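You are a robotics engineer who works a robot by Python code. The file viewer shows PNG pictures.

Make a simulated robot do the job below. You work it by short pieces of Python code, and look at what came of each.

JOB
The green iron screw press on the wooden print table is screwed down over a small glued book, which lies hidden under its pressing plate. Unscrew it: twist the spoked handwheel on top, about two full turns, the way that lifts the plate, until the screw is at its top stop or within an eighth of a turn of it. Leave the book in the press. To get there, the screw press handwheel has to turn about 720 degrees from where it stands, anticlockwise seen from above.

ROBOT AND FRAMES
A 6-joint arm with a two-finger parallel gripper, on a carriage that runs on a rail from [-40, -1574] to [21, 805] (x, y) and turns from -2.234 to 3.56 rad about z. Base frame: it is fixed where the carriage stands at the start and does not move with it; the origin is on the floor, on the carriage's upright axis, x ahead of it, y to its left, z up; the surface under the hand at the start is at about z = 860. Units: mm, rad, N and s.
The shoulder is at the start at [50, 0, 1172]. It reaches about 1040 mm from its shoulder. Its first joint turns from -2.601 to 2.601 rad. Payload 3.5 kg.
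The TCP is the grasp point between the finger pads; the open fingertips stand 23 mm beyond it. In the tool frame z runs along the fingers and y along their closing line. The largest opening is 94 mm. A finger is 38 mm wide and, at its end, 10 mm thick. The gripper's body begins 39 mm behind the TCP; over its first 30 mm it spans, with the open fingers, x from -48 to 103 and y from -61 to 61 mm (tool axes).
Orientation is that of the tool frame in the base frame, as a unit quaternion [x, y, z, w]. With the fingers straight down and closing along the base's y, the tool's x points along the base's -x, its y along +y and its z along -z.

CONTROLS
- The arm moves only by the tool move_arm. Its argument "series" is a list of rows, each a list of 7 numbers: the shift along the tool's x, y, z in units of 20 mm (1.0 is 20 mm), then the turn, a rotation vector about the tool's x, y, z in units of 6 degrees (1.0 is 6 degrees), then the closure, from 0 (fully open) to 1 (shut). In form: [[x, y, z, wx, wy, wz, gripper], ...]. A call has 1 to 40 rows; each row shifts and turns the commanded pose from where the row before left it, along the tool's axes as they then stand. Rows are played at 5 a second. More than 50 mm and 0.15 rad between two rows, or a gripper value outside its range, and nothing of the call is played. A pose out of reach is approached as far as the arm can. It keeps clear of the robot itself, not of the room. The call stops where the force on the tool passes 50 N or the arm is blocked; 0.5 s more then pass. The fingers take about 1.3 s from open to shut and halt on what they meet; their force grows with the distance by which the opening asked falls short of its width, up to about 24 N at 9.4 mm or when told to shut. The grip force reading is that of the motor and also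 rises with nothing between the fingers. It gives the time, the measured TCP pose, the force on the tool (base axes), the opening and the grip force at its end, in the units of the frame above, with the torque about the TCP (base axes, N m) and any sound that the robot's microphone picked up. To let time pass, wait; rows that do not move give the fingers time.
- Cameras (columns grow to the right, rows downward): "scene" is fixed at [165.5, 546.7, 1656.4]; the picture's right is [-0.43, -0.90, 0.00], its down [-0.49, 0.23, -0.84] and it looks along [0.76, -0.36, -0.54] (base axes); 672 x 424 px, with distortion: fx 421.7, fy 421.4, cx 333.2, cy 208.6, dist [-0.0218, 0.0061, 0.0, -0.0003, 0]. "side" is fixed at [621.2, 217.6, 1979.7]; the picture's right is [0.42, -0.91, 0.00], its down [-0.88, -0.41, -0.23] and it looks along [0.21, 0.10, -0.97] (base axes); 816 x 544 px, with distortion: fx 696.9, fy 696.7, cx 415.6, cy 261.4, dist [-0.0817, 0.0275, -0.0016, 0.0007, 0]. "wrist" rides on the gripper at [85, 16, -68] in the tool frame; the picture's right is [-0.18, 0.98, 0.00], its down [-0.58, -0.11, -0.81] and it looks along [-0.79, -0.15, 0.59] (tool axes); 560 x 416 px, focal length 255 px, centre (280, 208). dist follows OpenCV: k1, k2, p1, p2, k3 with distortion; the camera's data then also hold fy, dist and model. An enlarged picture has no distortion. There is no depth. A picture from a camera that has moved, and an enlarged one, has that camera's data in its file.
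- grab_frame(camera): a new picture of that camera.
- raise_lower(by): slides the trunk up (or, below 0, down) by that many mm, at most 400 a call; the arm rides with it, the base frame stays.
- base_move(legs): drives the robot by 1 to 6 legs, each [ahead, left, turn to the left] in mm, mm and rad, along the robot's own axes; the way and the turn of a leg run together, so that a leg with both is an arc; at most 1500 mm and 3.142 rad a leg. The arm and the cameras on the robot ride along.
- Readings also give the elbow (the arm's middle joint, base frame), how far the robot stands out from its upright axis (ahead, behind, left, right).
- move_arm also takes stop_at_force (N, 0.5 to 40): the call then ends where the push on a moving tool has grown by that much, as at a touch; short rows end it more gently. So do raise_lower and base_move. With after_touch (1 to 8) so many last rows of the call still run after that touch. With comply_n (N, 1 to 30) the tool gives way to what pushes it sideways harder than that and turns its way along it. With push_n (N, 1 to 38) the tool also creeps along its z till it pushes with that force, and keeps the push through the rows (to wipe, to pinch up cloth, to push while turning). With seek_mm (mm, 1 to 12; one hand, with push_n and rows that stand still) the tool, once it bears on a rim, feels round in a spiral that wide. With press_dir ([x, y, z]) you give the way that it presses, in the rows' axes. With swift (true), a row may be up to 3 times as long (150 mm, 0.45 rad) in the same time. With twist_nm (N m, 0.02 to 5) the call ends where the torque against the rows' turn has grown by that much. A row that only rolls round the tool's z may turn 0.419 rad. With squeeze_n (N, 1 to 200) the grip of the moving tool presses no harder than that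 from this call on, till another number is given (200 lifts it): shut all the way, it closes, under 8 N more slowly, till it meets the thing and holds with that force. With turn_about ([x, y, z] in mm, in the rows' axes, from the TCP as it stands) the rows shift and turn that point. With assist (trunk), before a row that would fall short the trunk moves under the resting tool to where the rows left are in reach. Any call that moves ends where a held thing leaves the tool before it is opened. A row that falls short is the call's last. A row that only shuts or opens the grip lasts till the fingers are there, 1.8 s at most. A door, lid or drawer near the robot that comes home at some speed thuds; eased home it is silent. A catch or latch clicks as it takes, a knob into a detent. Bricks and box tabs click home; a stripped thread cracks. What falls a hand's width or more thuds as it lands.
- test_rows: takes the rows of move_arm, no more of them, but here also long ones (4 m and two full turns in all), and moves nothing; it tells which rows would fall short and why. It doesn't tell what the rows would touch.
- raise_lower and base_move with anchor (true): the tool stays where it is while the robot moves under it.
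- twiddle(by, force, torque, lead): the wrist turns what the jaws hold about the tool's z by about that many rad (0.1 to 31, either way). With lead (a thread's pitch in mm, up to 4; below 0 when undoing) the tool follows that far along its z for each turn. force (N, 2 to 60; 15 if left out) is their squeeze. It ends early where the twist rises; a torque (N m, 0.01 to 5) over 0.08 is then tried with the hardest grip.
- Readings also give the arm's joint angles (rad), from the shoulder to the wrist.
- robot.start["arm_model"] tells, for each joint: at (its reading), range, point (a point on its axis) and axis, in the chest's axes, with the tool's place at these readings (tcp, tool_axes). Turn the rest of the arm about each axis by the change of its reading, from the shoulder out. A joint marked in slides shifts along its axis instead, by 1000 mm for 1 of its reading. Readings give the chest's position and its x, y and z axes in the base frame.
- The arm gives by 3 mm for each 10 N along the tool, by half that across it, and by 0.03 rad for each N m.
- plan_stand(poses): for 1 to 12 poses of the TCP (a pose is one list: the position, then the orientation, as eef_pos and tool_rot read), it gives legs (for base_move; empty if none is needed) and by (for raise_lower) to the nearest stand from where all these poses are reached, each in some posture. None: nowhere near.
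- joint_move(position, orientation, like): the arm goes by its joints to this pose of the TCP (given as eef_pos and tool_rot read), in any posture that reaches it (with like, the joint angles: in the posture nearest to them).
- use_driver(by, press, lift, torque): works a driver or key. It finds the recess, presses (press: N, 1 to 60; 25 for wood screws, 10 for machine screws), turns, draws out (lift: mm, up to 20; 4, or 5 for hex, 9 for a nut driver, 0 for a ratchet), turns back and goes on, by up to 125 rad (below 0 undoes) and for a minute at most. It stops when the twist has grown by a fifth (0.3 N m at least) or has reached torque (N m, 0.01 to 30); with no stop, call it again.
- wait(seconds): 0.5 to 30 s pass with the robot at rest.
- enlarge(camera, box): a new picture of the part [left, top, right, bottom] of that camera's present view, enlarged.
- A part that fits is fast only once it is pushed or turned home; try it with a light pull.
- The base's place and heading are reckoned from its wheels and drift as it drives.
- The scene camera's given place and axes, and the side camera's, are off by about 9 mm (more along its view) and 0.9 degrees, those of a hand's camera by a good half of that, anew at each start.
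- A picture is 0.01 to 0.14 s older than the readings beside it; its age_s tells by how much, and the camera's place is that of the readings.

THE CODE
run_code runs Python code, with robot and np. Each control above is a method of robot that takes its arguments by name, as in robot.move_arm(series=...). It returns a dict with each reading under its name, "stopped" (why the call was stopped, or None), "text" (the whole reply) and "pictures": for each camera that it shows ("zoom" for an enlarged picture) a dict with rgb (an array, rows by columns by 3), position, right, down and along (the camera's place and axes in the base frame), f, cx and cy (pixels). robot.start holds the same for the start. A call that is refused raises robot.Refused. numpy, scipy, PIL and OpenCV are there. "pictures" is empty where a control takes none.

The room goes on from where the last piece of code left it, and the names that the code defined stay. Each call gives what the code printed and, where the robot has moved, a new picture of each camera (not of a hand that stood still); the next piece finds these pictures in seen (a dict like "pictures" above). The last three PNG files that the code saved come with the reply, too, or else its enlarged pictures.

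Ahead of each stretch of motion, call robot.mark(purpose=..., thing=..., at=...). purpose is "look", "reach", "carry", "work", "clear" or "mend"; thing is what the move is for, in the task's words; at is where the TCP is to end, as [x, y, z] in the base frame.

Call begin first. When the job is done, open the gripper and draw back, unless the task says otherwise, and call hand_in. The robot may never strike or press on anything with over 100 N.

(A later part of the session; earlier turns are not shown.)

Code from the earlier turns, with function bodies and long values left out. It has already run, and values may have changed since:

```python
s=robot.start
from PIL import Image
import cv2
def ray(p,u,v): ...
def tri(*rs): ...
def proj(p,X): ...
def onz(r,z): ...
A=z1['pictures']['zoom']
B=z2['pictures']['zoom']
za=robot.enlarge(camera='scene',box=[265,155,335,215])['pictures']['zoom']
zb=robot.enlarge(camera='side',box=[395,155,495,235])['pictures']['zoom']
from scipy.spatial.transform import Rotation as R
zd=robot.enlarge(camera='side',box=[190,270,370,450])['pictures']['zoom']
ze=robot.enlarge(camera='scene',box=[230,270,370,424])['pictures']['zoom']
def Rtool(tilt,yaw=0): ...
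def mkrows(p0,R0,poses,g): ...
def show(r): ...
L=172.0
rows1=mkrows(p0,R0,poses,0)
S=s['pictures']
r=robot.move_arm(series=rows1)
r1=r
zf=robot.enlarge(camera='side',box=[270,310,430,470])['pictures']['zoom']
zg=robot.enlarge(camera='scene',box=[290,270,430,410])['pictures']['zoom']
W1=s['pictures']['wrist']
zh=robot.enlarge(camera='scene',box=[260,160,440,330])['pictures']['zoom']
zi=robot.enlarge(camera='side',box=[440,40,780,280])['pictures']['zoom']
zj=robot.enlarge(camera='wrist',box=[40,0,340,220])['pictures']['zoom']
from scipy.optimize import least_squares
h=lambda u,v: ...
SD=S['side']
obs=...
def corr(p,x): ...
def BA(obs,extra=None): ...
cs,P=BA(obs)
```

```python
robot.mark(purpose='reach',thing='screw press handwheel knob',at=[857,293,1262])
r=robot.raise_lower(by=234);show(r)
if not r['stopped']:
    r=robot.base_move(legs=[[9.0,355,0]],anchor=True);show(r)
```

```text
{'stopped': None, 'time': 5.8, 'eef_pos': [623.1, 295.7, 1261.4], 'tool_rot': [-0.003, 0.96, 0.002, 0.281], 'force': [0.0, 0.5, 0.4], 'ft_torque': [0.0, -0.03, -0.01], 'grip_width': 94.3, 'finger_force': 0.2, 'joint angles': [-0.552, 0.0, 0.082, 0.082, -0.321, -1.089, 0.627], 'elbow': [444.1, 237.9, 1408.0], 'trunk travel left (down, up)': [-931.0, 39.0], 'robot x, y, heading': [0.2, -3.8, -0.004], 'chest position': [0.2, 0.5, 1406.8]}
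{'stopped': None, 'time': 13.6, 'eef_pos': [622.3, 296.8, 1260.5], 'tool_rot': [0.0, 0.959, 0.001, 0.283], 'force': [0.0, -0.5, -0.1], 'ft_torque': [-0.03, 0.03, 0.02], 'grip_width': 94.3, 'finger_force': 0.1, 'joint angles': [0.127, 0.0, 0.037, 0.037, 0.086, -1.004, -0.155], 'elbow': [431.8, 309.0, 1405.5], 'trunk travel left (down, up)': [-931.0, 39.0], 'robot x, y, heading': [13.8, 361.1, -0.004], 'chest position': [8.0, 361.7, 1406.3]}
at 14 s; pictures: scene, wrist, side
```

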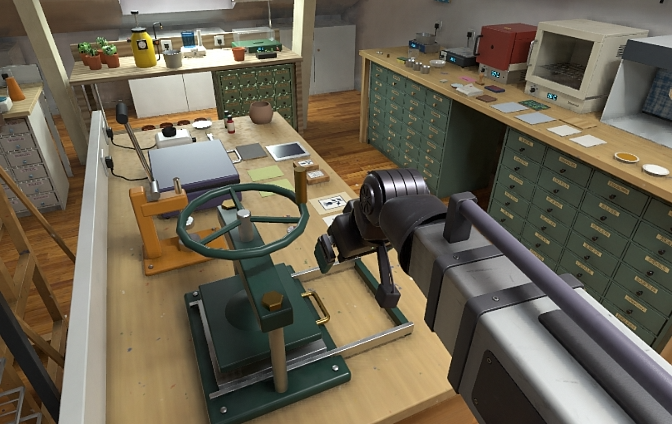

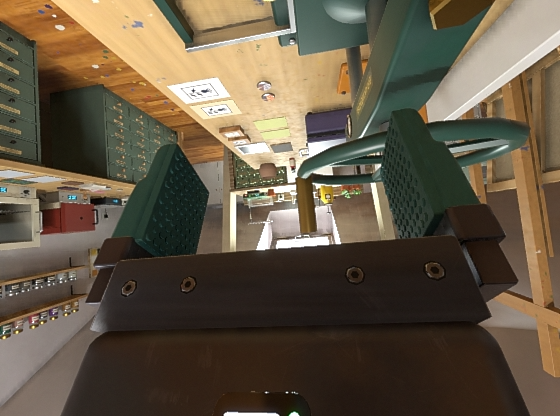

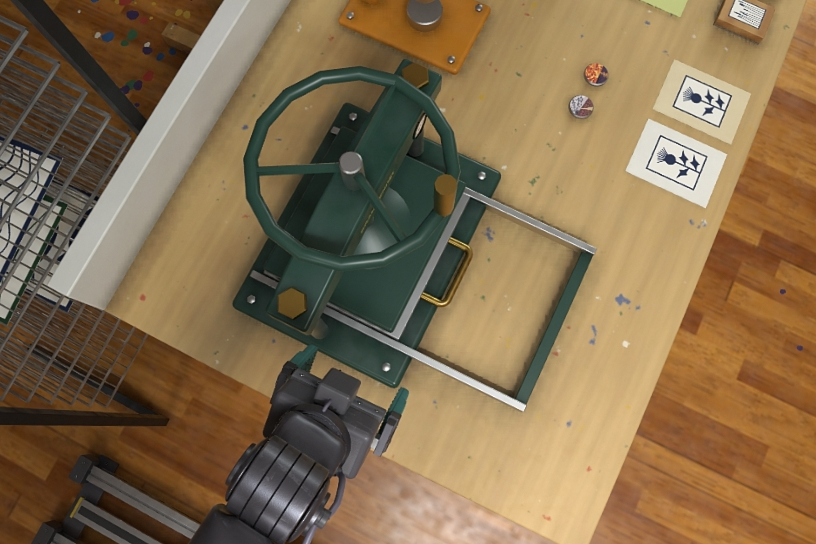

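```python
r2=r
zk=robot.enlarge(camera='wrist',box=[150,20,370,245])['pictures']['zoom']
zl=robot.enlarge(camera='side',box=[270,330,430,470])['pictures']['zoom']
from PIL import ImageDraw
def overlay(p,c,pts,fn,k=2):
    im=Image.fromarray(p['rgb']);im=im.resize((im.width*k,im.height*k),Image.LANCZOS);d=ImageDraw.Draw(im)
    for X in pts:
        u,v=(proj(corr(p,cs[c]),X)+.5)*k-.5
        d.line([u-5,v,u+5,v],fill='red');d.line([u,v-5,u,v+5],fill='red')
    im.save(fn)
overlay(zk,'w',list(P.values()),'z0.png')
def tips(r,w=47.15):
    Q=R.from_quat(r['tool_rot']);return [np.array(r['eef_pos'])+Q.apply([x,y,z]) for x,z in((-19,23),(19,23),(0,0)) for y in(-w,w)]
overlay(zl,'s',tips(r2),'z1.png')
overlay(zf,'s',tips(r1),'z2.png')
```

```text
at 14 s; pictures: z0.png, z1.png, z2.png
```

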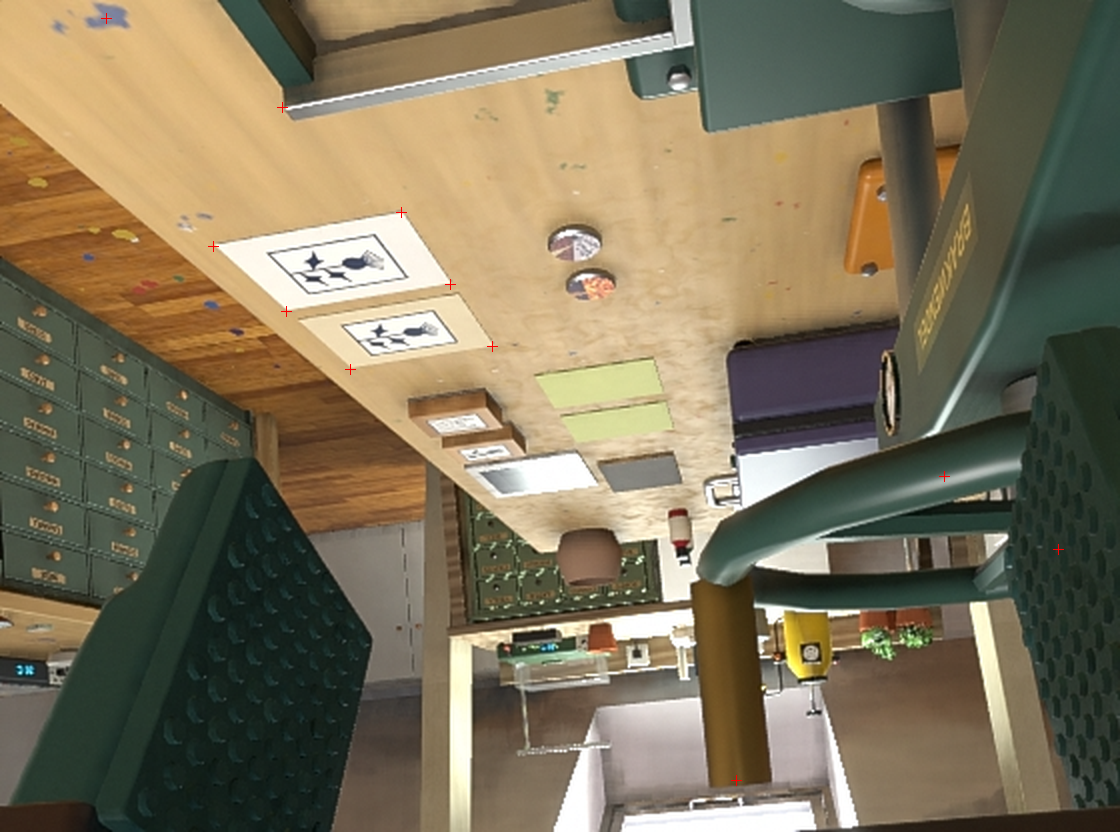

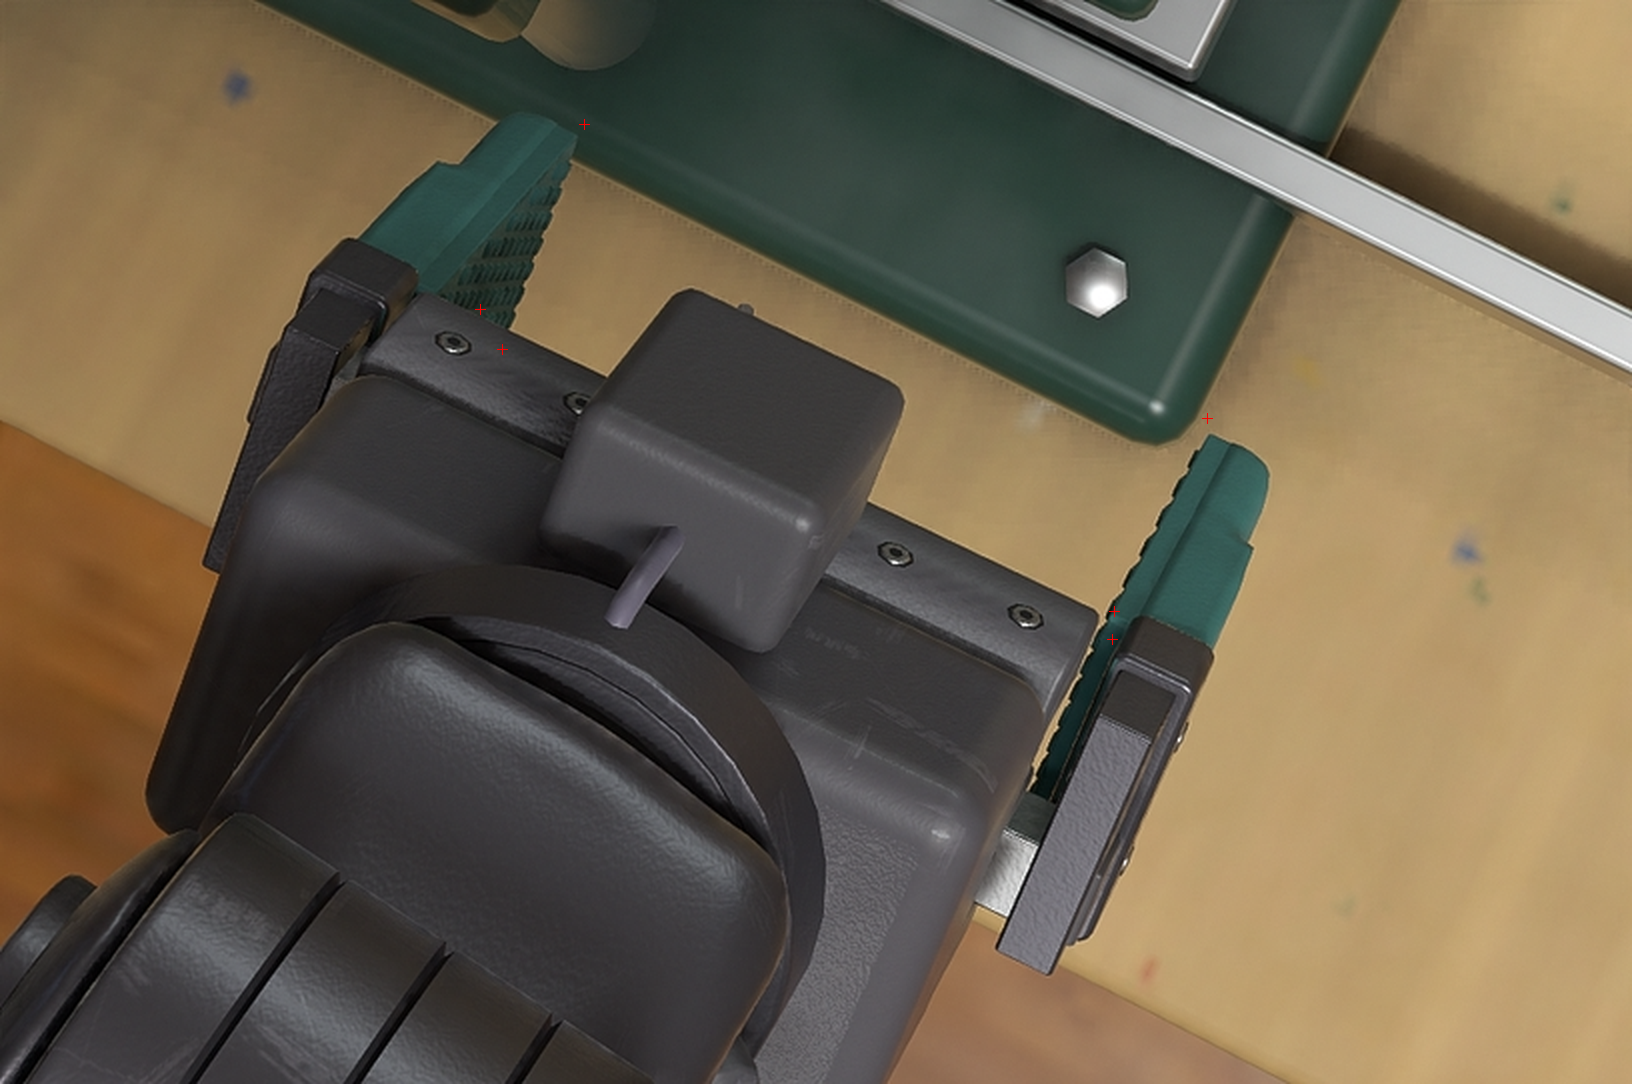

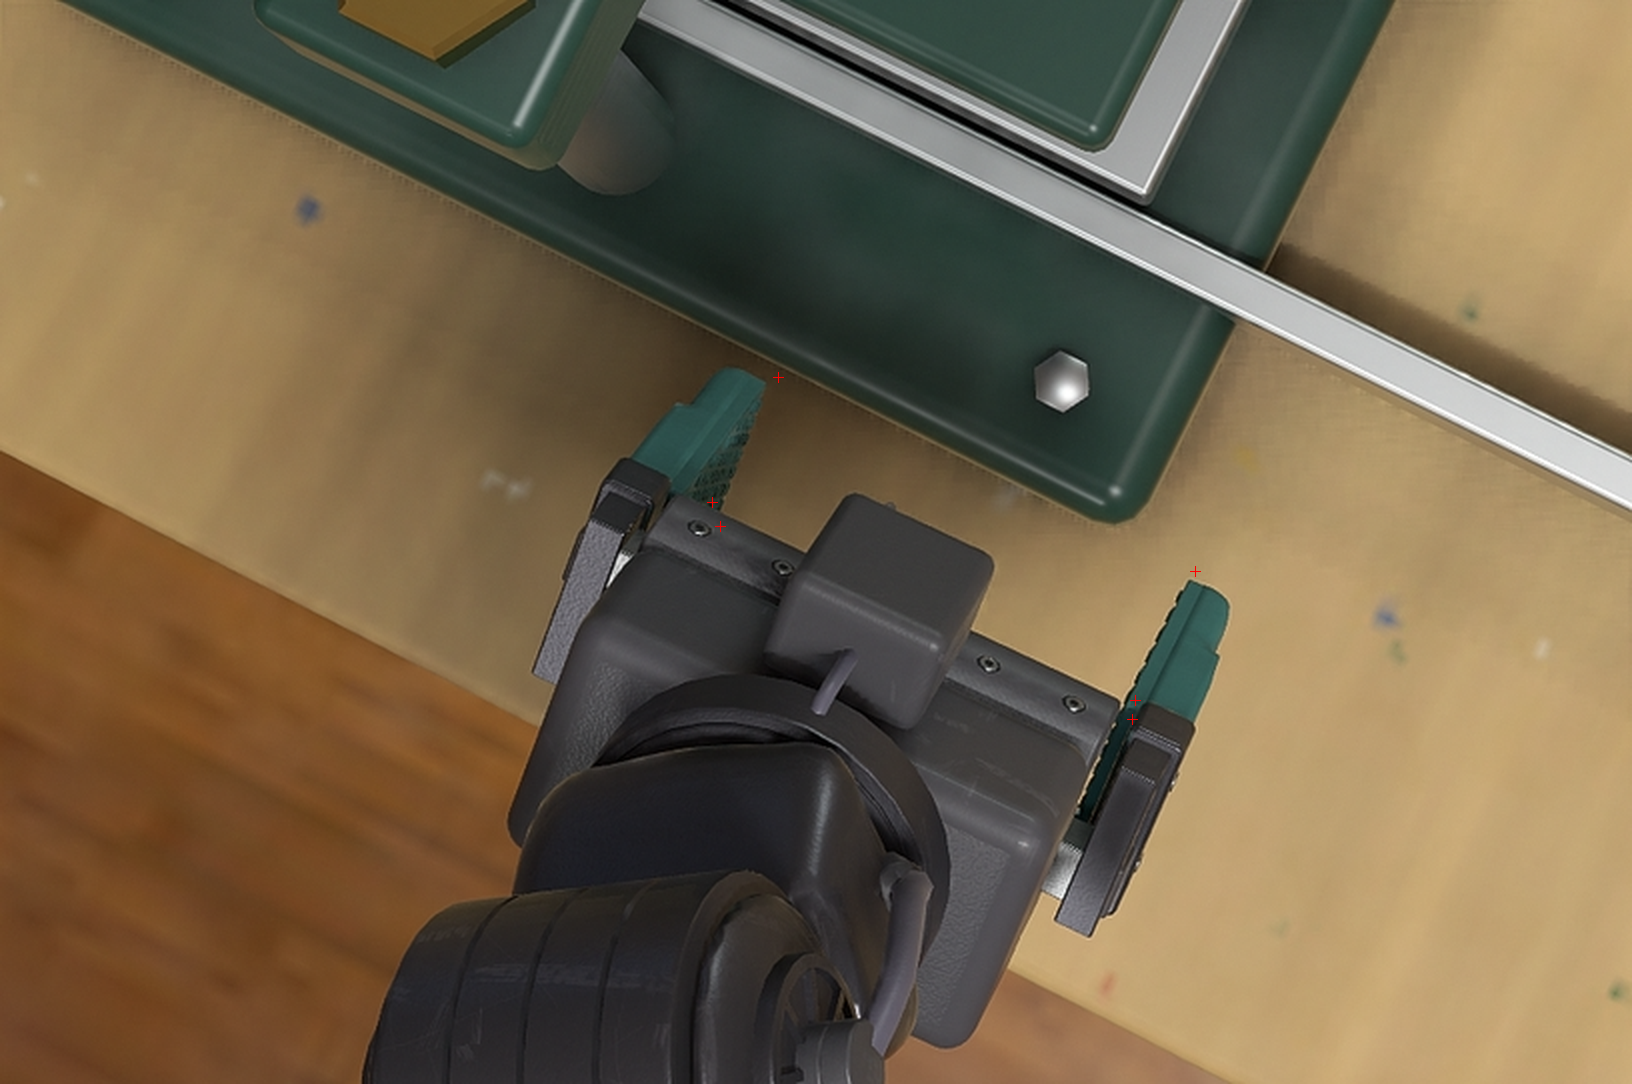

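```python
K=np.array([858.,294.,1261.])
robot.mark(purpose='reach',thing='screw press handwheel knob',at=K.tolist())
p0=np.array(r2['eef_pos']);R0=R.from_quat(r2['tool_rot'])
N=14;poses=[];g=[]
for k in range(1,N+1):
    u=k/N;e=u*u*(3-2*u)
    poses.append((p0+(K-p0)*e,Rtool(33)));g.append(0.4*e)
rows=mkrows(p0,R0,poses,g)
print(robot.test_rows(series=rows)['text'])
r=robot.move_arm(series=rows);show(r);r3=r
zl=robot.enlarge(camera='side',box=[370,140,520,270])['pictures']['zoom']
overlay(zl,'s',tips(r3,r3['grip_width']/2)+[P['knob']],'z1.png')
W3=robot.grab_frame(camera='wrist')['pictures']['wrist']
overlay(W3,'w',tips(r3,r3['grip_width']/2)+[P['knob']+[0,y,z] for y in(-12,12) for z in (0,-25,-50,-75)],'z0.png')
```

```text
every row is in reach
{'stopped': None, 'time': 16.8, 'eef_pos': [856.7, 291.9, 1261.1], 'tool_rot': [0.0, 0.959, -0.001, 0.283], 'force': [-0.8, -0.1, 0.1], 'ft_torque': [0.01, -0.01, 0.0], 'grip_width': 58.3, 'finger_force': 0.1, 'joint angles': [0.087, 0.0, 0.154, 0.154, 0.058, -1.002, -0.108], 'elbow': [663.7, 303.8, 1408.2], "joints allow a turn about the tool's z of": [2.967, -2.793], 'trunk travel left (down, up)': [-931.0, 39.0], 'robot x, y, heading': [13.8, 361.1, -0.004], 'chest position': [7.9, 361.3, 1406.5]}
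at 17 s; pictures: scene, wrist, side, z1.png, z0.png
```

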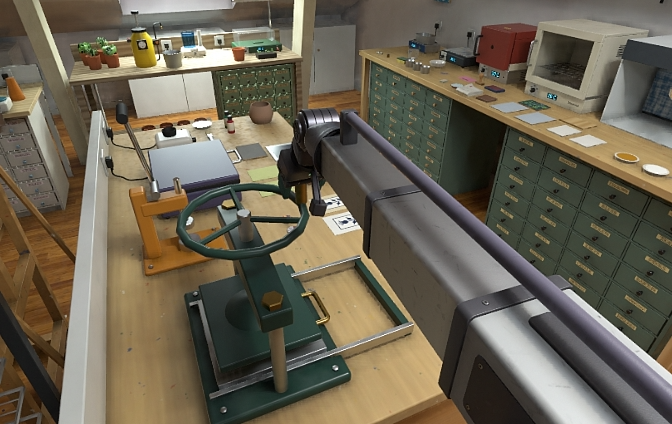

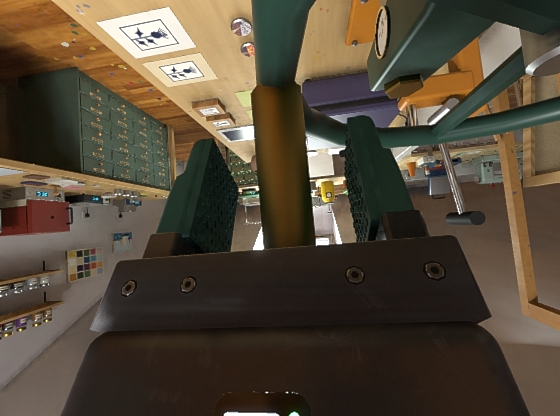

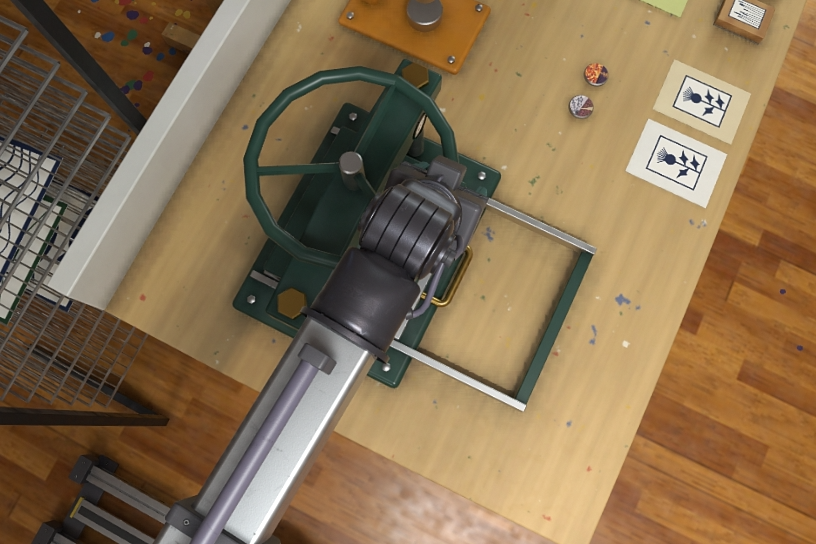

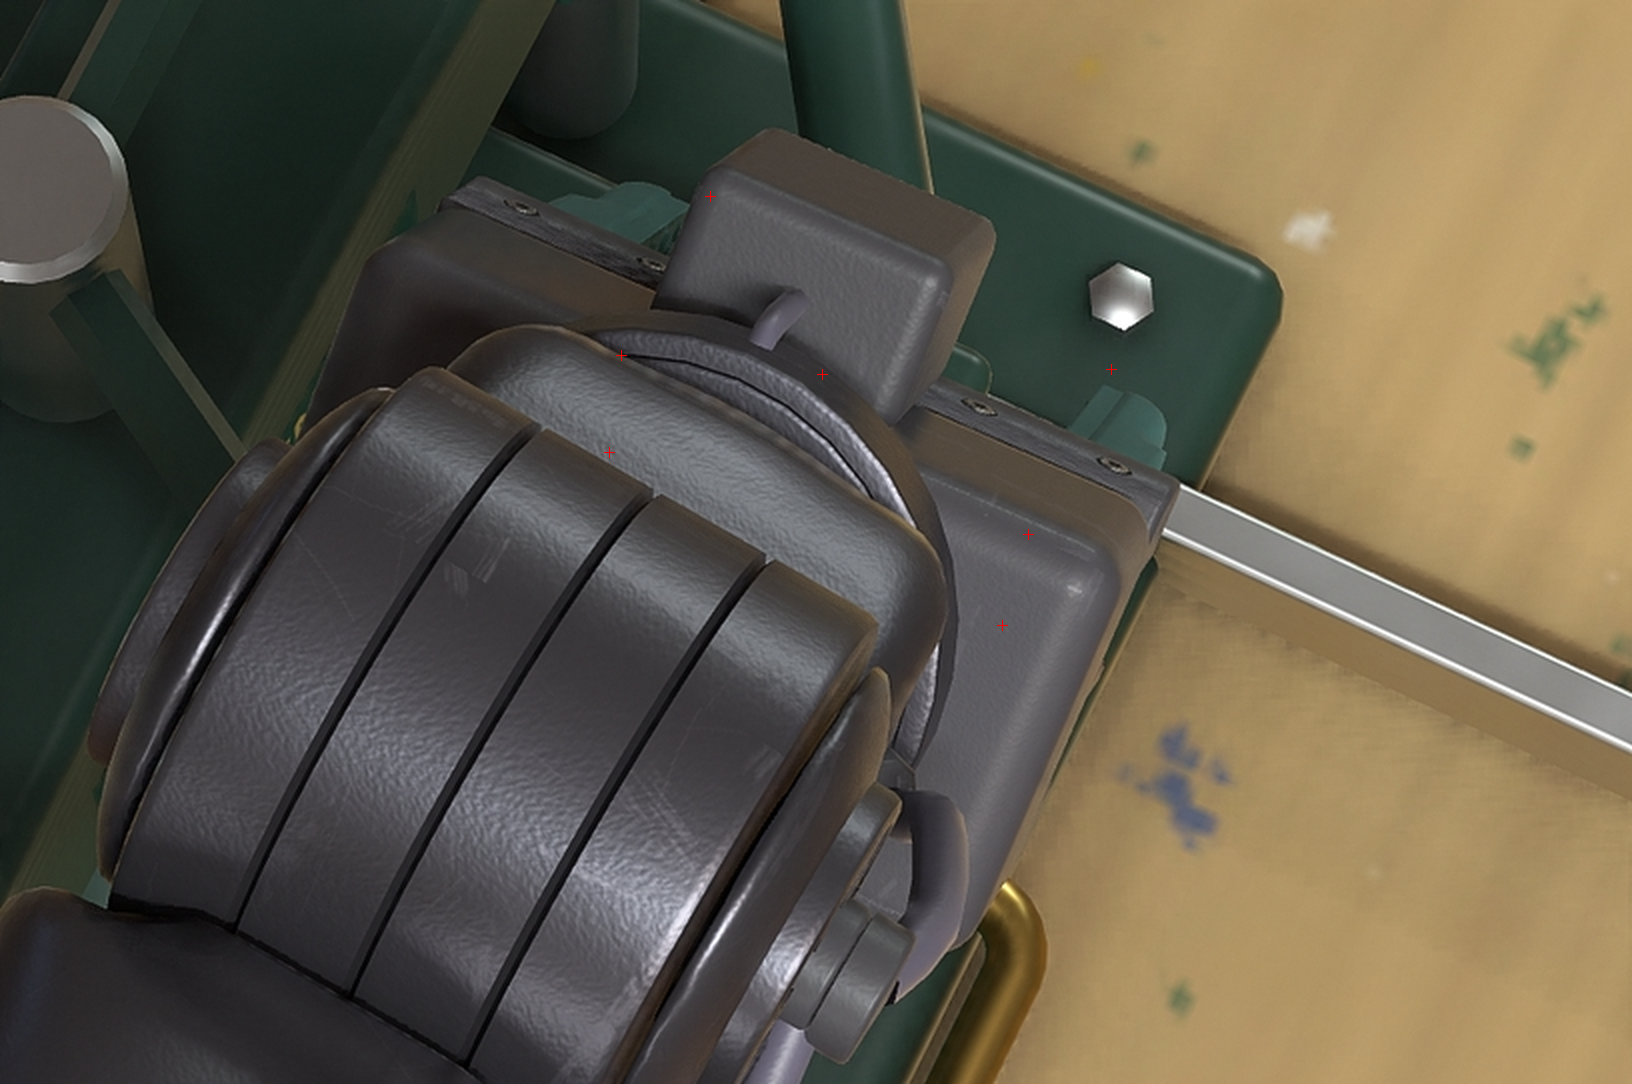

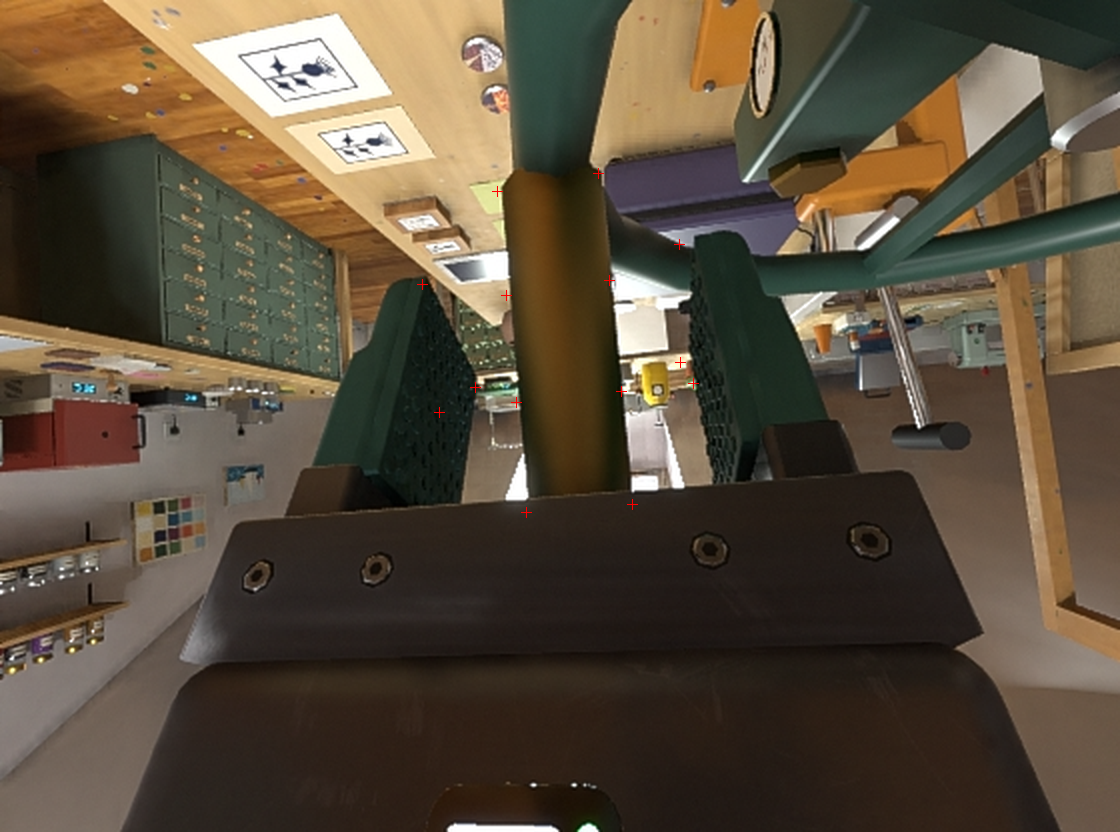

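```python
sh=Rtool(33).inv().apply([1.5,0.8,0])/20
r=robot.move_arm(series=[[float(sh[0]),float(sh[1]),float(sh[2]),0,0,0,0.6],[0,0,0,0,0,0,1]]);show(r);r4=r
```

```text
{'stopped': None, 'time': 18.0, 'eef_pos': [859.4, 293.4, 1262.0], 'tool_rot': [0.001, 0.959, 0.0, 0.283], 'force': [-1.2, -0.5, 1.4], 'ft_torque': [0.07, -0.09, -0.01], 'grip_width': 23.8, 'finger_force': 23.4, 'joint angles': [0.087, 0.0, 0.155, 0.155, 0.058, -1.004, -0.108], 'elbow': [663.4, 304.8, 1406.9], "joints allow a turn about the tool's z of": [2.967, -2.793], 'trunk travel left (down, up)': [-931.0, 39.0], 'robot x, y, heading': [13.8, 361.1, -0.004], 'chest position': [9.0, 359.0, 1406.5]}
at 18 s; pictures: scene, wrist, side
```

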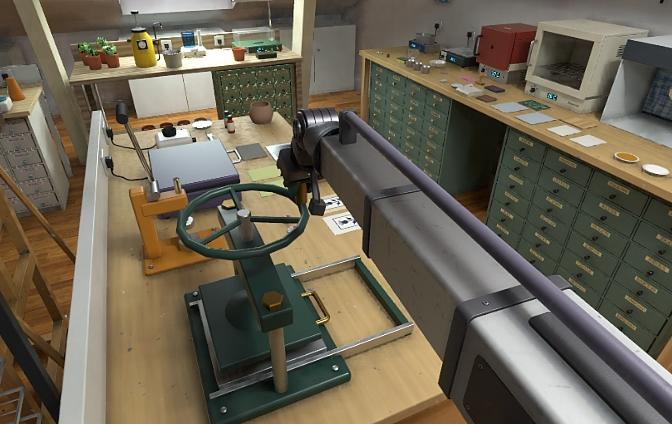

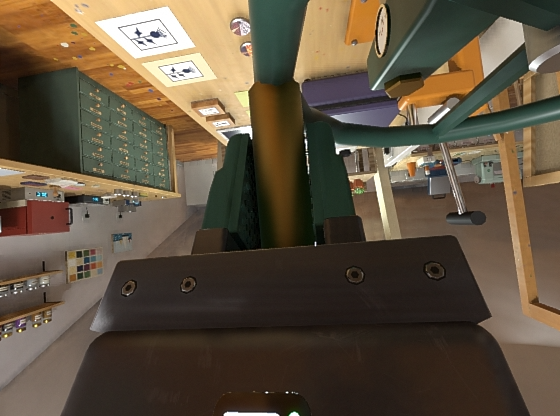

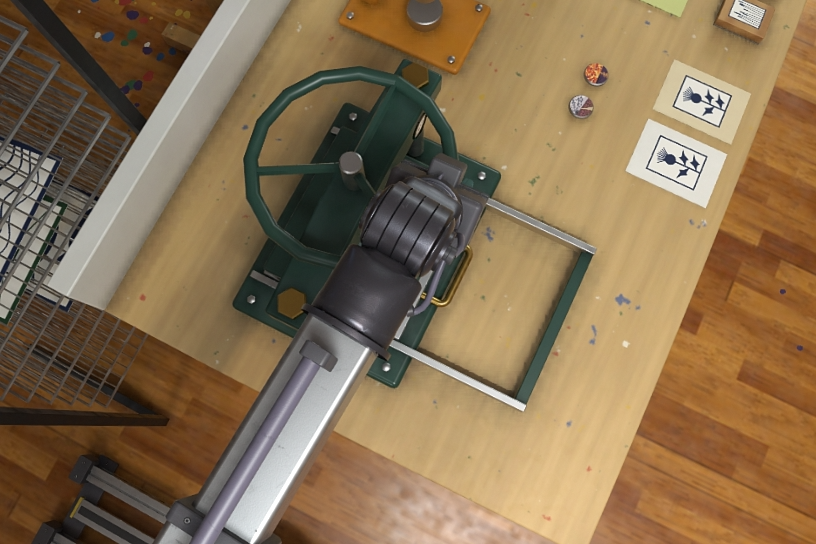

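```python
ref_c=robot.enlarge(camera='scene',box=[205,190,285,260])['pictures']['zoom']
ref_pl=robot.enlarge(camera='scene',box=[175,270,355,424])['pictures']['zoom']
ref_w=robot.grab_frame(camera='wrist')['pictures']['wrist']
RAD=120.6;A0=-91.7
CT=np.array([859,293.5])-RAD*np.array([np.cos(np.radians(A0)),np.sin(np.radians(A0))])
Z0=1261.5;ZW=Z0+L*np.cos(np.radians(33))
def pose_at(a,dz=0,zw=None,c=None,rad=None):
    zw=ZW if zw is None else zw;c=CT if c is None else c;rad=RAD if rad is None else rad
    t=np.radians(A0+a);z=Z0+dz
    return np.array([c[0]+rad*np.cos(t),c[1]+rad*np.sin(t),z]),Rtool(np.degrees(np.arccos((zw-z)/L)))
cur=pose_at(0)
angs=[1,3,6,10,14.5,19,24,29,34,39,43.5,47,49,50]
poses=[pose_at(a) for a in angs]
rows=mkrows(*cur,poses,1)
print(robot.test_rows(series=rows)['text'])
robot.mark(purpose='work',thing='screw press handwheel',at=poses[-1][0].tolist())
r=robot.move_arm(series=rows);show(r);print(poses[-1][0])
if not r['stopped']: cur=poses[-1]
log=[(50,r)]
n_c=robot.enlarge(camera='scene',box=[205,190,285,260])['pictures']['zoom']
Image.fromarray(np.hstack([ref_c['rgb'],n_c['rgb']])).save('z0.png')
```

```text
every row is in reach
{'stopped': None, 'time': 21.2, 'eef_pos': [953.3, 327.7, 1263.8], 'tool_rot': [-0.005, 0.959, 0.002, 0.283], 'force': [4.0, -11.6, 8.4], 'ft_torque': [0.02, -0.02, 0.48], 'grip_width': 24.0, 'finger_force': 24.0, 'joint angles': [0.031, 0.0, 0.201, 0.201, 0.03, -0.995, -0.056], 'elbow': [760.1, 332.6, 1407.1], "joints allow a turn about the tool's z of": [2.967, -2.967], 'trunk travel left (down, up)': [-931.0, 39.0], 'robot x, y, heading': [13.8, 361.0, -0.004], 'chest position': [8.4, 357.5, 1406.8]}
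[ 952.62231382  333.82013836 1261.5       ]
at 21 s; pictures: scene, wrist, side, z0.png
```

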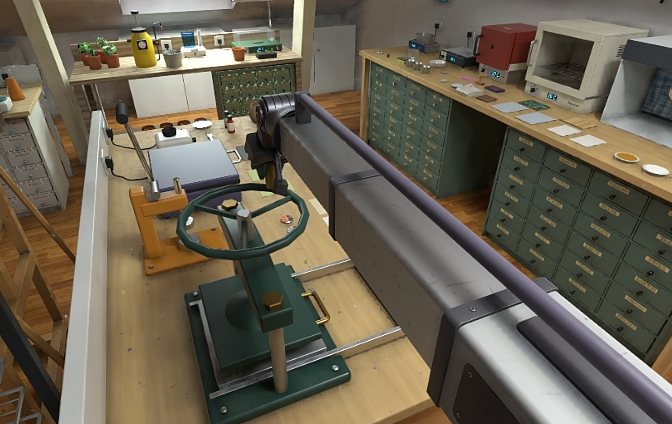

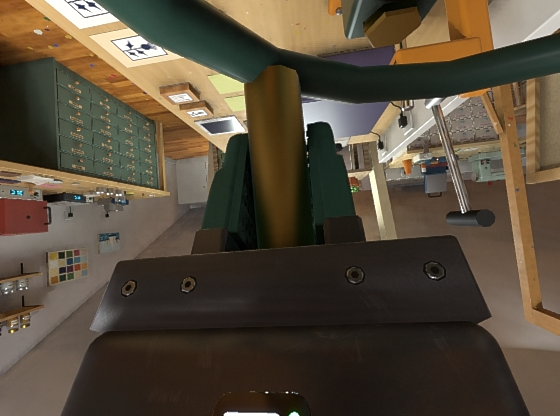

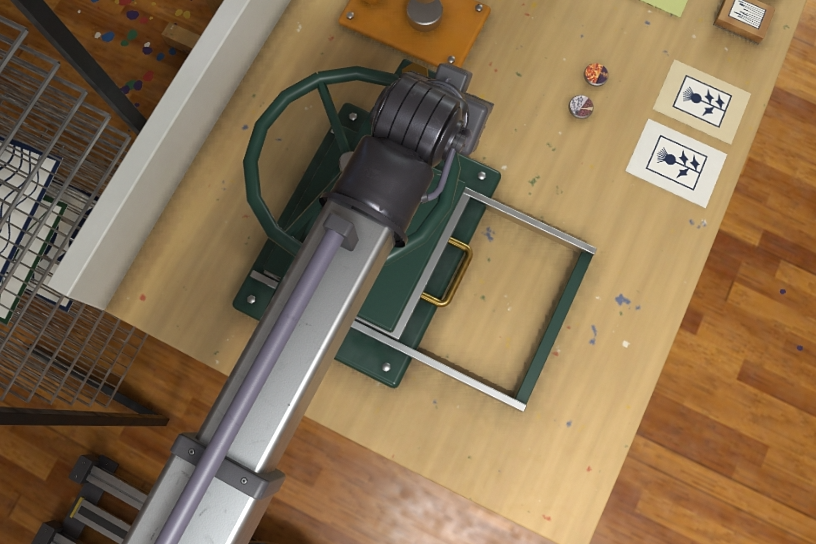

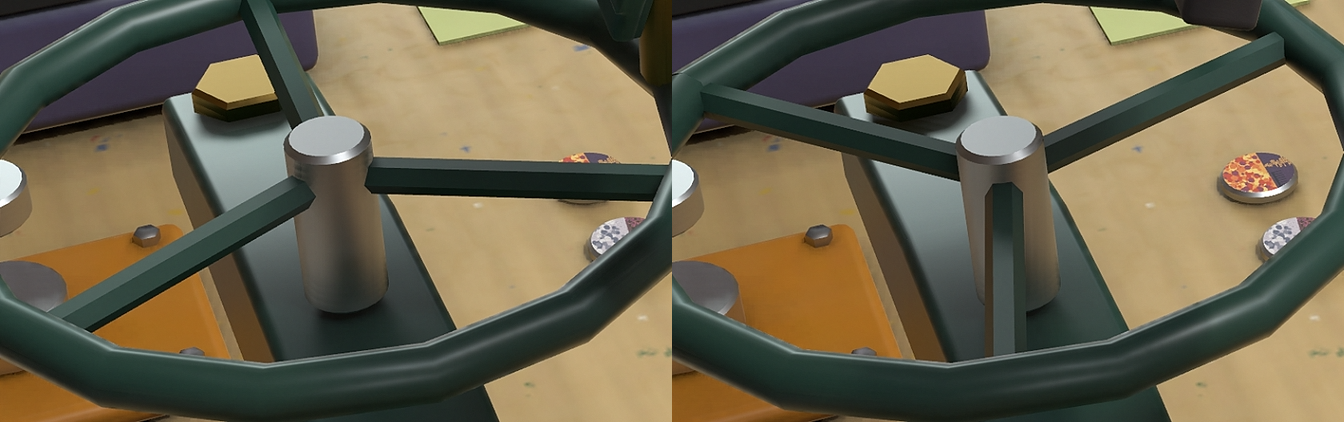

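```python
zs=robot.enlarge(camera='side',box=[225,45,505,295])['pictures']['zoom']
W4=robot.enlarge(camera='wrist',box=[150,40,420,260])['pictures']['zoom']
n_pl=robot.enlarge(camera='scene',box=[175,270,355,424])['pictures']['zoom']
HUB=P['hub']
def ang(p,c,uv,z=1203):
    X=onz(ray(corr(p,cs[c]),*uv),z);d=X[:2]-HUB[:2];return round(float(np.degrees(np.arctan2(d[1],d[0]))),1),round(float(np.hypot(*d)),1)
print('start spokes',ang(B,'s',(180,274)),ang(B,'s',(492,422)),ang(B,'s',(470,95)))
print('now',ang(seen['side'],'s',(322,86)),ang(n_c,'c',(35,98)),ang(n_c,'c',(608,47)),ang(n_c,'c',(335,350)))
Image.fromarray(zs['rgb']).save('z0.png')
def knobpos(a): 
    t=np.radians(A0+a);return np.array([HUB[0]+RAD*np.cos(t),HUB[1]+RAD*np.sin(t),P['knob'][2]])
overlay(W4,'w',[knobpos(45)+[1.5,y,z] for y in(-12,12) for z in (0,-25,-50,-75)],'z1.png')
Image.fromarray(np.hstack([ref_pl['rgb'],n_pl['rgb']])).save('z2.png')
```

```text
start spokes (118.0, 111.0) (-120.9, 109.7) (-0.5, 112.7)
now (45.4, 111.3) (43.1, 116.2) (-73.0, 113.8) (165.6, 97.5)
at 21 s; pictures: z0.png, z1.png, z2.png
```

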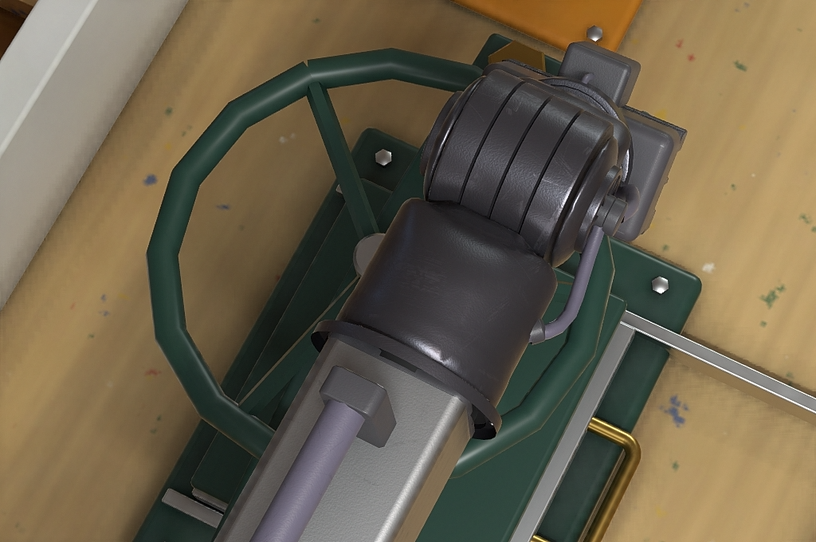

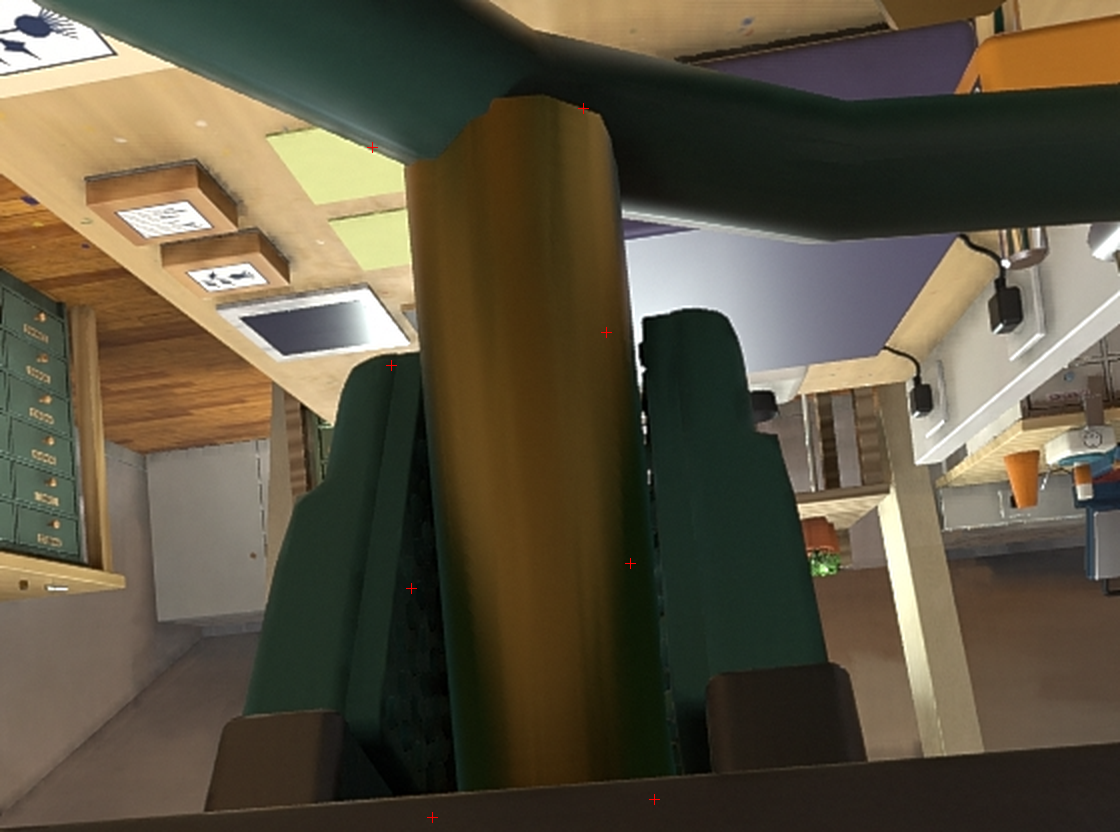

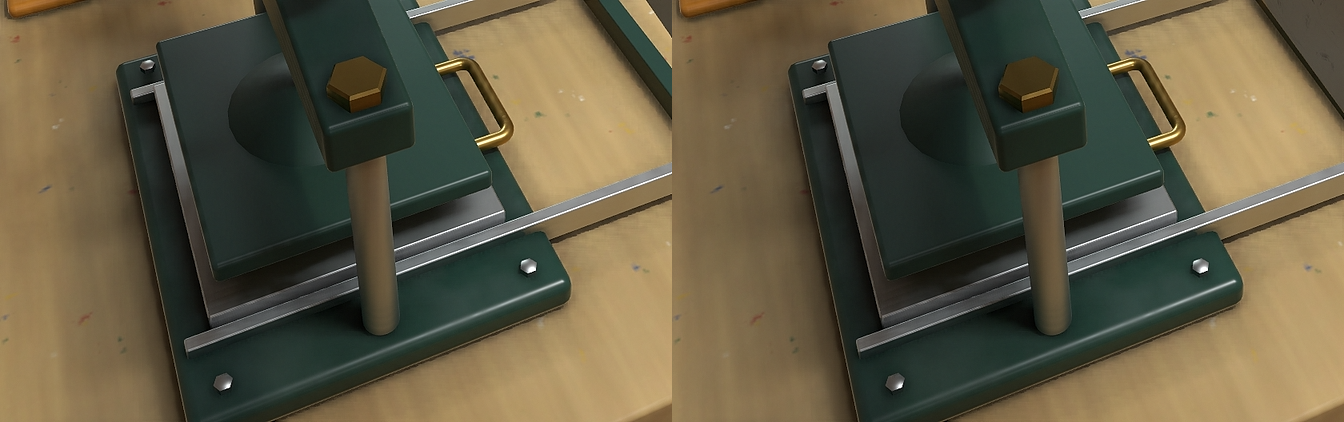

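```python
def shift(a,b,box):
    l,t,rr,bb=box
    ga=cv2.cvtColor(a['rgb'][t:bb,l:rr],cv2.COLOR_RGB2GRAY).astype(np.float32);gb=cv2.cvtColor(b['rgb'][t:bb,l:rr],cv2.COLOR_RGB2GRAY).astype(np.float32)
    w=np.eye(2,3,dtype=np.float32)
    cc,w=cv2.findTransformECC(ga,gb,w,cv2.MOTION_TRANSLATION,(3,100,1e-6));return np.round(w[:,2],2),round(cc,3)
print('plate',shift(ref_pl,n_pl,(205,245,250,282)),'bolt',shift(ref_pl,n_pl,(205,365,245,400)),'hub',shift(ref_c,n_c,(295,112,362,175)),'bolt',shift(ref_c,n_c,(125,215,170,255)))
def sprof(th,S,b0,b1):
    # planned knob-minus-hand offset along x, th in degrees
    t=(np.asarray(th)-b0)%360
    w=b1-b0
    return np.interp(t,[0,w,180,180+w,360],[S,-S,-S,S,S])
def sim(S,b0,b1,bias,cases,sq=10):
    ex,ey,eR,mu,T=np.array(cases,float).T
    n=len(ex);r_=12;cx,cy=.22,.5
    Rr=RAD+eR;th=np.full(n,np.radians(-45.7))
    hx=Rr*np.cos(th)+ex+6.6
    f1=np.zeros(n);f2=np.zeros(n);kt=20.
    Fm=np.zeros(n);smin=np.zeros(n);smax=np.zeros(n)
    for a in np.arange(-45.7,-45.7+540,0.02):
        ar=np.radians(a)
        X=RAD*np.cos(ar)-sprof(a,S,b0,b1);Y=(RAD-bias)*np.sin(ar)
        kx=Rr*np.cos(th)+ex;ky=Rr*np.sin(th)+ey
        Fy=(Y-ky)/cy;Ns=np.maximum(2*sq,abs(Fy));N1=(Ns+Fy)/2;N2=(Ns-Fy)/2
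        Ft=-(f1+f2)*np.sin(th)+Fy*np.cos(th)+(f1-f2)*r_/Rr
        dth=np.sign(Ft)*np.maximum(abs(Ft)-(T-1.5),0)*0.028/Rr
        dhx=((X-hx)/cx-(f1+f2))/(1/cx+2*kt)*0.9
        dk=-Rr*np.sin(th)*dth
        dX=-RAD*np.sin(ar)*np.radians(.02)
        dhx=dhx*.5+dX
        th=th+dth;hx=hx+dhx
        f1=np.clip(f1-kt*(dk+r_*dth-dhx),-mu*N1,mu*N1);f2=np.clip(f2-kt*(dk-r_*dth-dhx),-mu*N2,mu*N2)
        if a>0:
            Fm=np.maximum(Fm,np.hypot((X-hx)/cx,Fy));smin=np.minimum(smin,kx-hx);smax=np.maximum(smax,kx-hx)
    return Fm,smin,smax
import itertools,time
cases=list(itertools.product((-1.5,1.5),(-1.5,0,1.5),(-1,0,1),(.8,1.1),(1.6,3.5)))
for par in [(0,-105,-50,0),(6,-105,-48,0),(8,-120,-44,0),(8,-120,-44,1.5),(10,-140,-44,1.5),(10,-140,-44,3),(12,-158,-44,3)]:
    t0=time.time();Fm,a,b=sim(*par,cases)
    print(par,'F med/max',np.round([np.median(Fm),Fm.max()],1),'slip',np.round([a.min(),np.median(a),np.median(b),b.max()],1),round(time.time()-t0,1))
```

```text
plate (array([-0.16, -1.13], dtype=float32), 0.98) bolt (array([ 0.08, -0.04], dtype=float32), 0.995) hub (array([ 0.37, -0.76], dtype=float32), 0.873) bolt (array([ 0.02, -0.04], dtype=float32), 0.978)
(0, -105, -50, 0) F med/max [49.2 70.4] slip [-24.2 -17.6  17.6  24.2] 1.3
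(6, -105, -48, 0) F med/max [26.6 45.2] slip [-21.9 -13.6  13.6  21.9] 1.2
(8, -120, -44, 0) F med/max [19.7 45.2] slip [-20.8 -13.3  13.3  20.8] 1.2
(8, -120, -44, 1.5) F med/max [22.8 35. ] slip [-19.5 -14.4  14.4  19.5] 1.3
(10, -140, -44, 1.5) F med/max [17.4 26.8] slip [-18.4 -14.8  14.8  18.4] 1.3
(10, -140, -44, 3) F med/max [19.4 29.2] slip [-19.  -15.2  15.2  19. ] 1.2
(12, -158, -44, 3) F med/max [15.2 22.9] slip [-18.6 -15.9  15.9  18.6] 1.3
at 21 s; pictures: none, as the robot has not moved
```

```python
for b0 in(-120,-130,-142):
  for b1 in(-36,-26):
    for bias in(0.7,2):
      S_=12*np.radians(b1-b0)/2
      Fm,a,b=sim(S_,b0,b1,bias,cases)
      print(round(S_,1),b0,b1,bias,'F',np.round([np.median(Fm),Fm.max()],1),'slip',np.round([np.median(b),b.max()],1))
print('hub top',shift(ref_c,n_c,(300,120,355,168)))
```

```text
8.8 -120 -36 0.7 F [18.9 33.8] slip [13.5 18.4]
8.8 -120 -36 2 F [21.3 32.5] slip [14.5 19.3]
9.8 -120 -26 0.7 F [16.2 33.8] slip [13.5 17.9]
9.8 -120 -26 2 F [18.5 28.5] slip [14.2 18.6]
9.8 -130 -36 0.7 F [16.3 33.8] slip [13.9 17.9]
9.8 -130 -36 2 F [18.1 28.1] slip [14.6 18.6]
10.9 -130 -26 0.7 F [13.4 33.8] slip [13.9 17.4]
10.9 -130 -26 2 F [15.4 24. ] slip [14.4 18.1]
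11.1 -142 -36 0.7 F [13.9 33.8] slip [14.4 17.7]
11.1 -142 -36 2 F [15.1 23.4] slip [15.1 18.1]
12.1 -142 -26 0.7 F [11.7 33.8] slip [14.5 17.3]
12.1 -142 -26 2 F [12.4 19.6] slip [14.7 17.7]
hub top (array([ 2.81, -0.78], dtype=float32), 0.935)
at 21 s; pictures: none, as the robot has not moved
```

```python
def hand(th,S_=12.1,b0=-142,b1=-26,bias=1.5,off=-1.0):
    t=np.radians(th)
    return np.array([CT[0]+RAD*np.cos(t)-(sprof(th,S_,b0,b1)+off),CT[1]+(RAD-bias)*np.sin(t),Z0]),Rtool(33)
def ramp(a,b,v=8.0,n=3):
    D=b-a;m=max(int(np.ceil(abs(D)/v-n)),0)
    w=np.array([(i+1)/(n+1) for i in range(n)]+[1]*m+[(n-i)/(n+1) for i in range(n)])
    return a+D*np.cumsum(w)/w.sum()
def crank(a,b,v=8.0,**kw):
    global cur
    poses=[hand(x) for x in ramp(a,b,v)]
    rows=mkrows(*cur,poses,1)
    t=robot.test_rows(series=rows)['text'];print(len(rows),t)
    if 'every row' not in t: return
    robot.mark(purpose='work',thing='screw press handwheel',at=[float(x) for x in poses[-1][0]])
    r=robot.move_arm(series=rows,**kw);show(r);print('aim',poses[-1][0])
    if not r['stopped']: cur=poses[-1]
    log.append((b,r));return r
r=crank(-44,105,squeeze_n=10)
```

```text
22 every row is in reach
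{'stopped': None, 'time': 25.9, 'eef_pos': [833.7, 530.7, 1261.7], 'tool_rot': [0.0, 0.959, 0.0, 0.285], 'force': [3.7, -1.0, 3.9], 'ft_torque': [0.13, 0.12, 0.07], 'grip_width': 24.0, 'finger_force': 9.0, 'joint angles': [-0.251, 0.0, 0.15, 0.15, -0.157, -1.012, 0.29], 'elbow': [642.8, 504.1, 1405.5], "joints allow a turn about the tool's z of": [2.618, -3.316], 'trunk travel left (down, up)': [-931.0, 39.0], 'robot x, y, heading': [13.8, 361.1, -0.004], 'chest position': [10.0, 359.8, 1404.6]}
aim [ 830.48658599  529.08868504 1261.5       ]
at 26 s; pictures: scene, wrist, side
```

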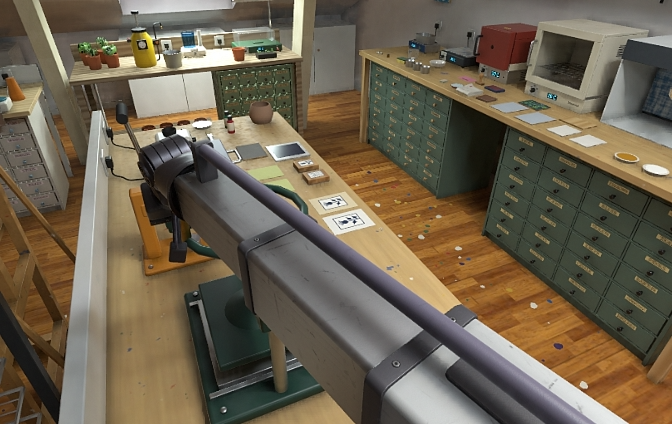

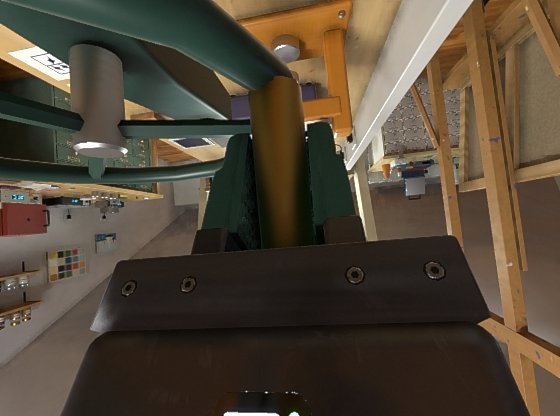

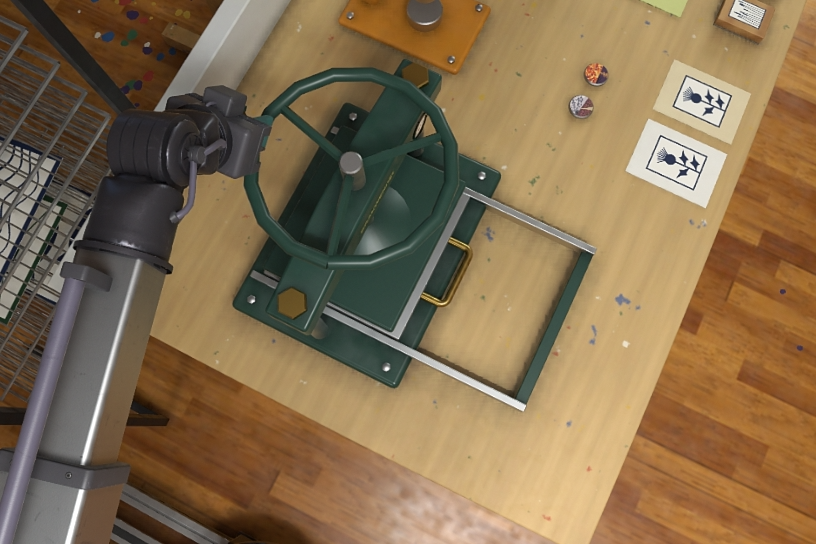

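```python
from scipy.ndimage import map_coordinates
def wheel_angle(p,c='s',z=1203.5,rs=np.arange(30,100,3.)):
    # polar unwrap on the spoke plane
    q=corr(p,cs[c]);an=np.arange(0,360,.5)
    uv=np.array([[proj(q,[HUB[0]+r_*np.cos(np.radians(a)),HUB[1]+r_*np.sin(np.radians(a)),z]) for a in an] for r_ in rs])
    return np.stack([map_coordinates(p['rgb'][...,k].astype(float),[uv[...,1],uv[...,0]],order=1) for k in range(3)],-1)
def polar(ps,fn):
    ims=[wheel_angle(p,rs=np.arange(14,140,1.5)) for p in ps]
    im=Image.fromarray(np.clip(np.vstack(ims)*1.6,0,255).astype(np.uint8));im=im.resize((1440,im.height*2));d=ImageDraw.Draw(im)
    for a in range(0,360,10):
        d.line([a*4,0,a*4,8],fill='red');d.text((a*4+2,8),str(a),fill='yellow')
    im.save(fn)
zs=robot.enlarge(camera='side',box=[225,45,505,295])['pictures']['zoom']
polar([B,zs],'z0.png')
Image.fromarray(zs['rgb']).save('z1.png')
n_pl=robot.enlarge(camera='scene',box=[175,270,355,424])['pictures']['zoom']
Image.fromarray(np.hstack([ref_pl['rgb'],n_pl['rgb']])).save('z2.png')
```

```text
at 26 s; pictures: z0.png, z1.png, z2.png
```

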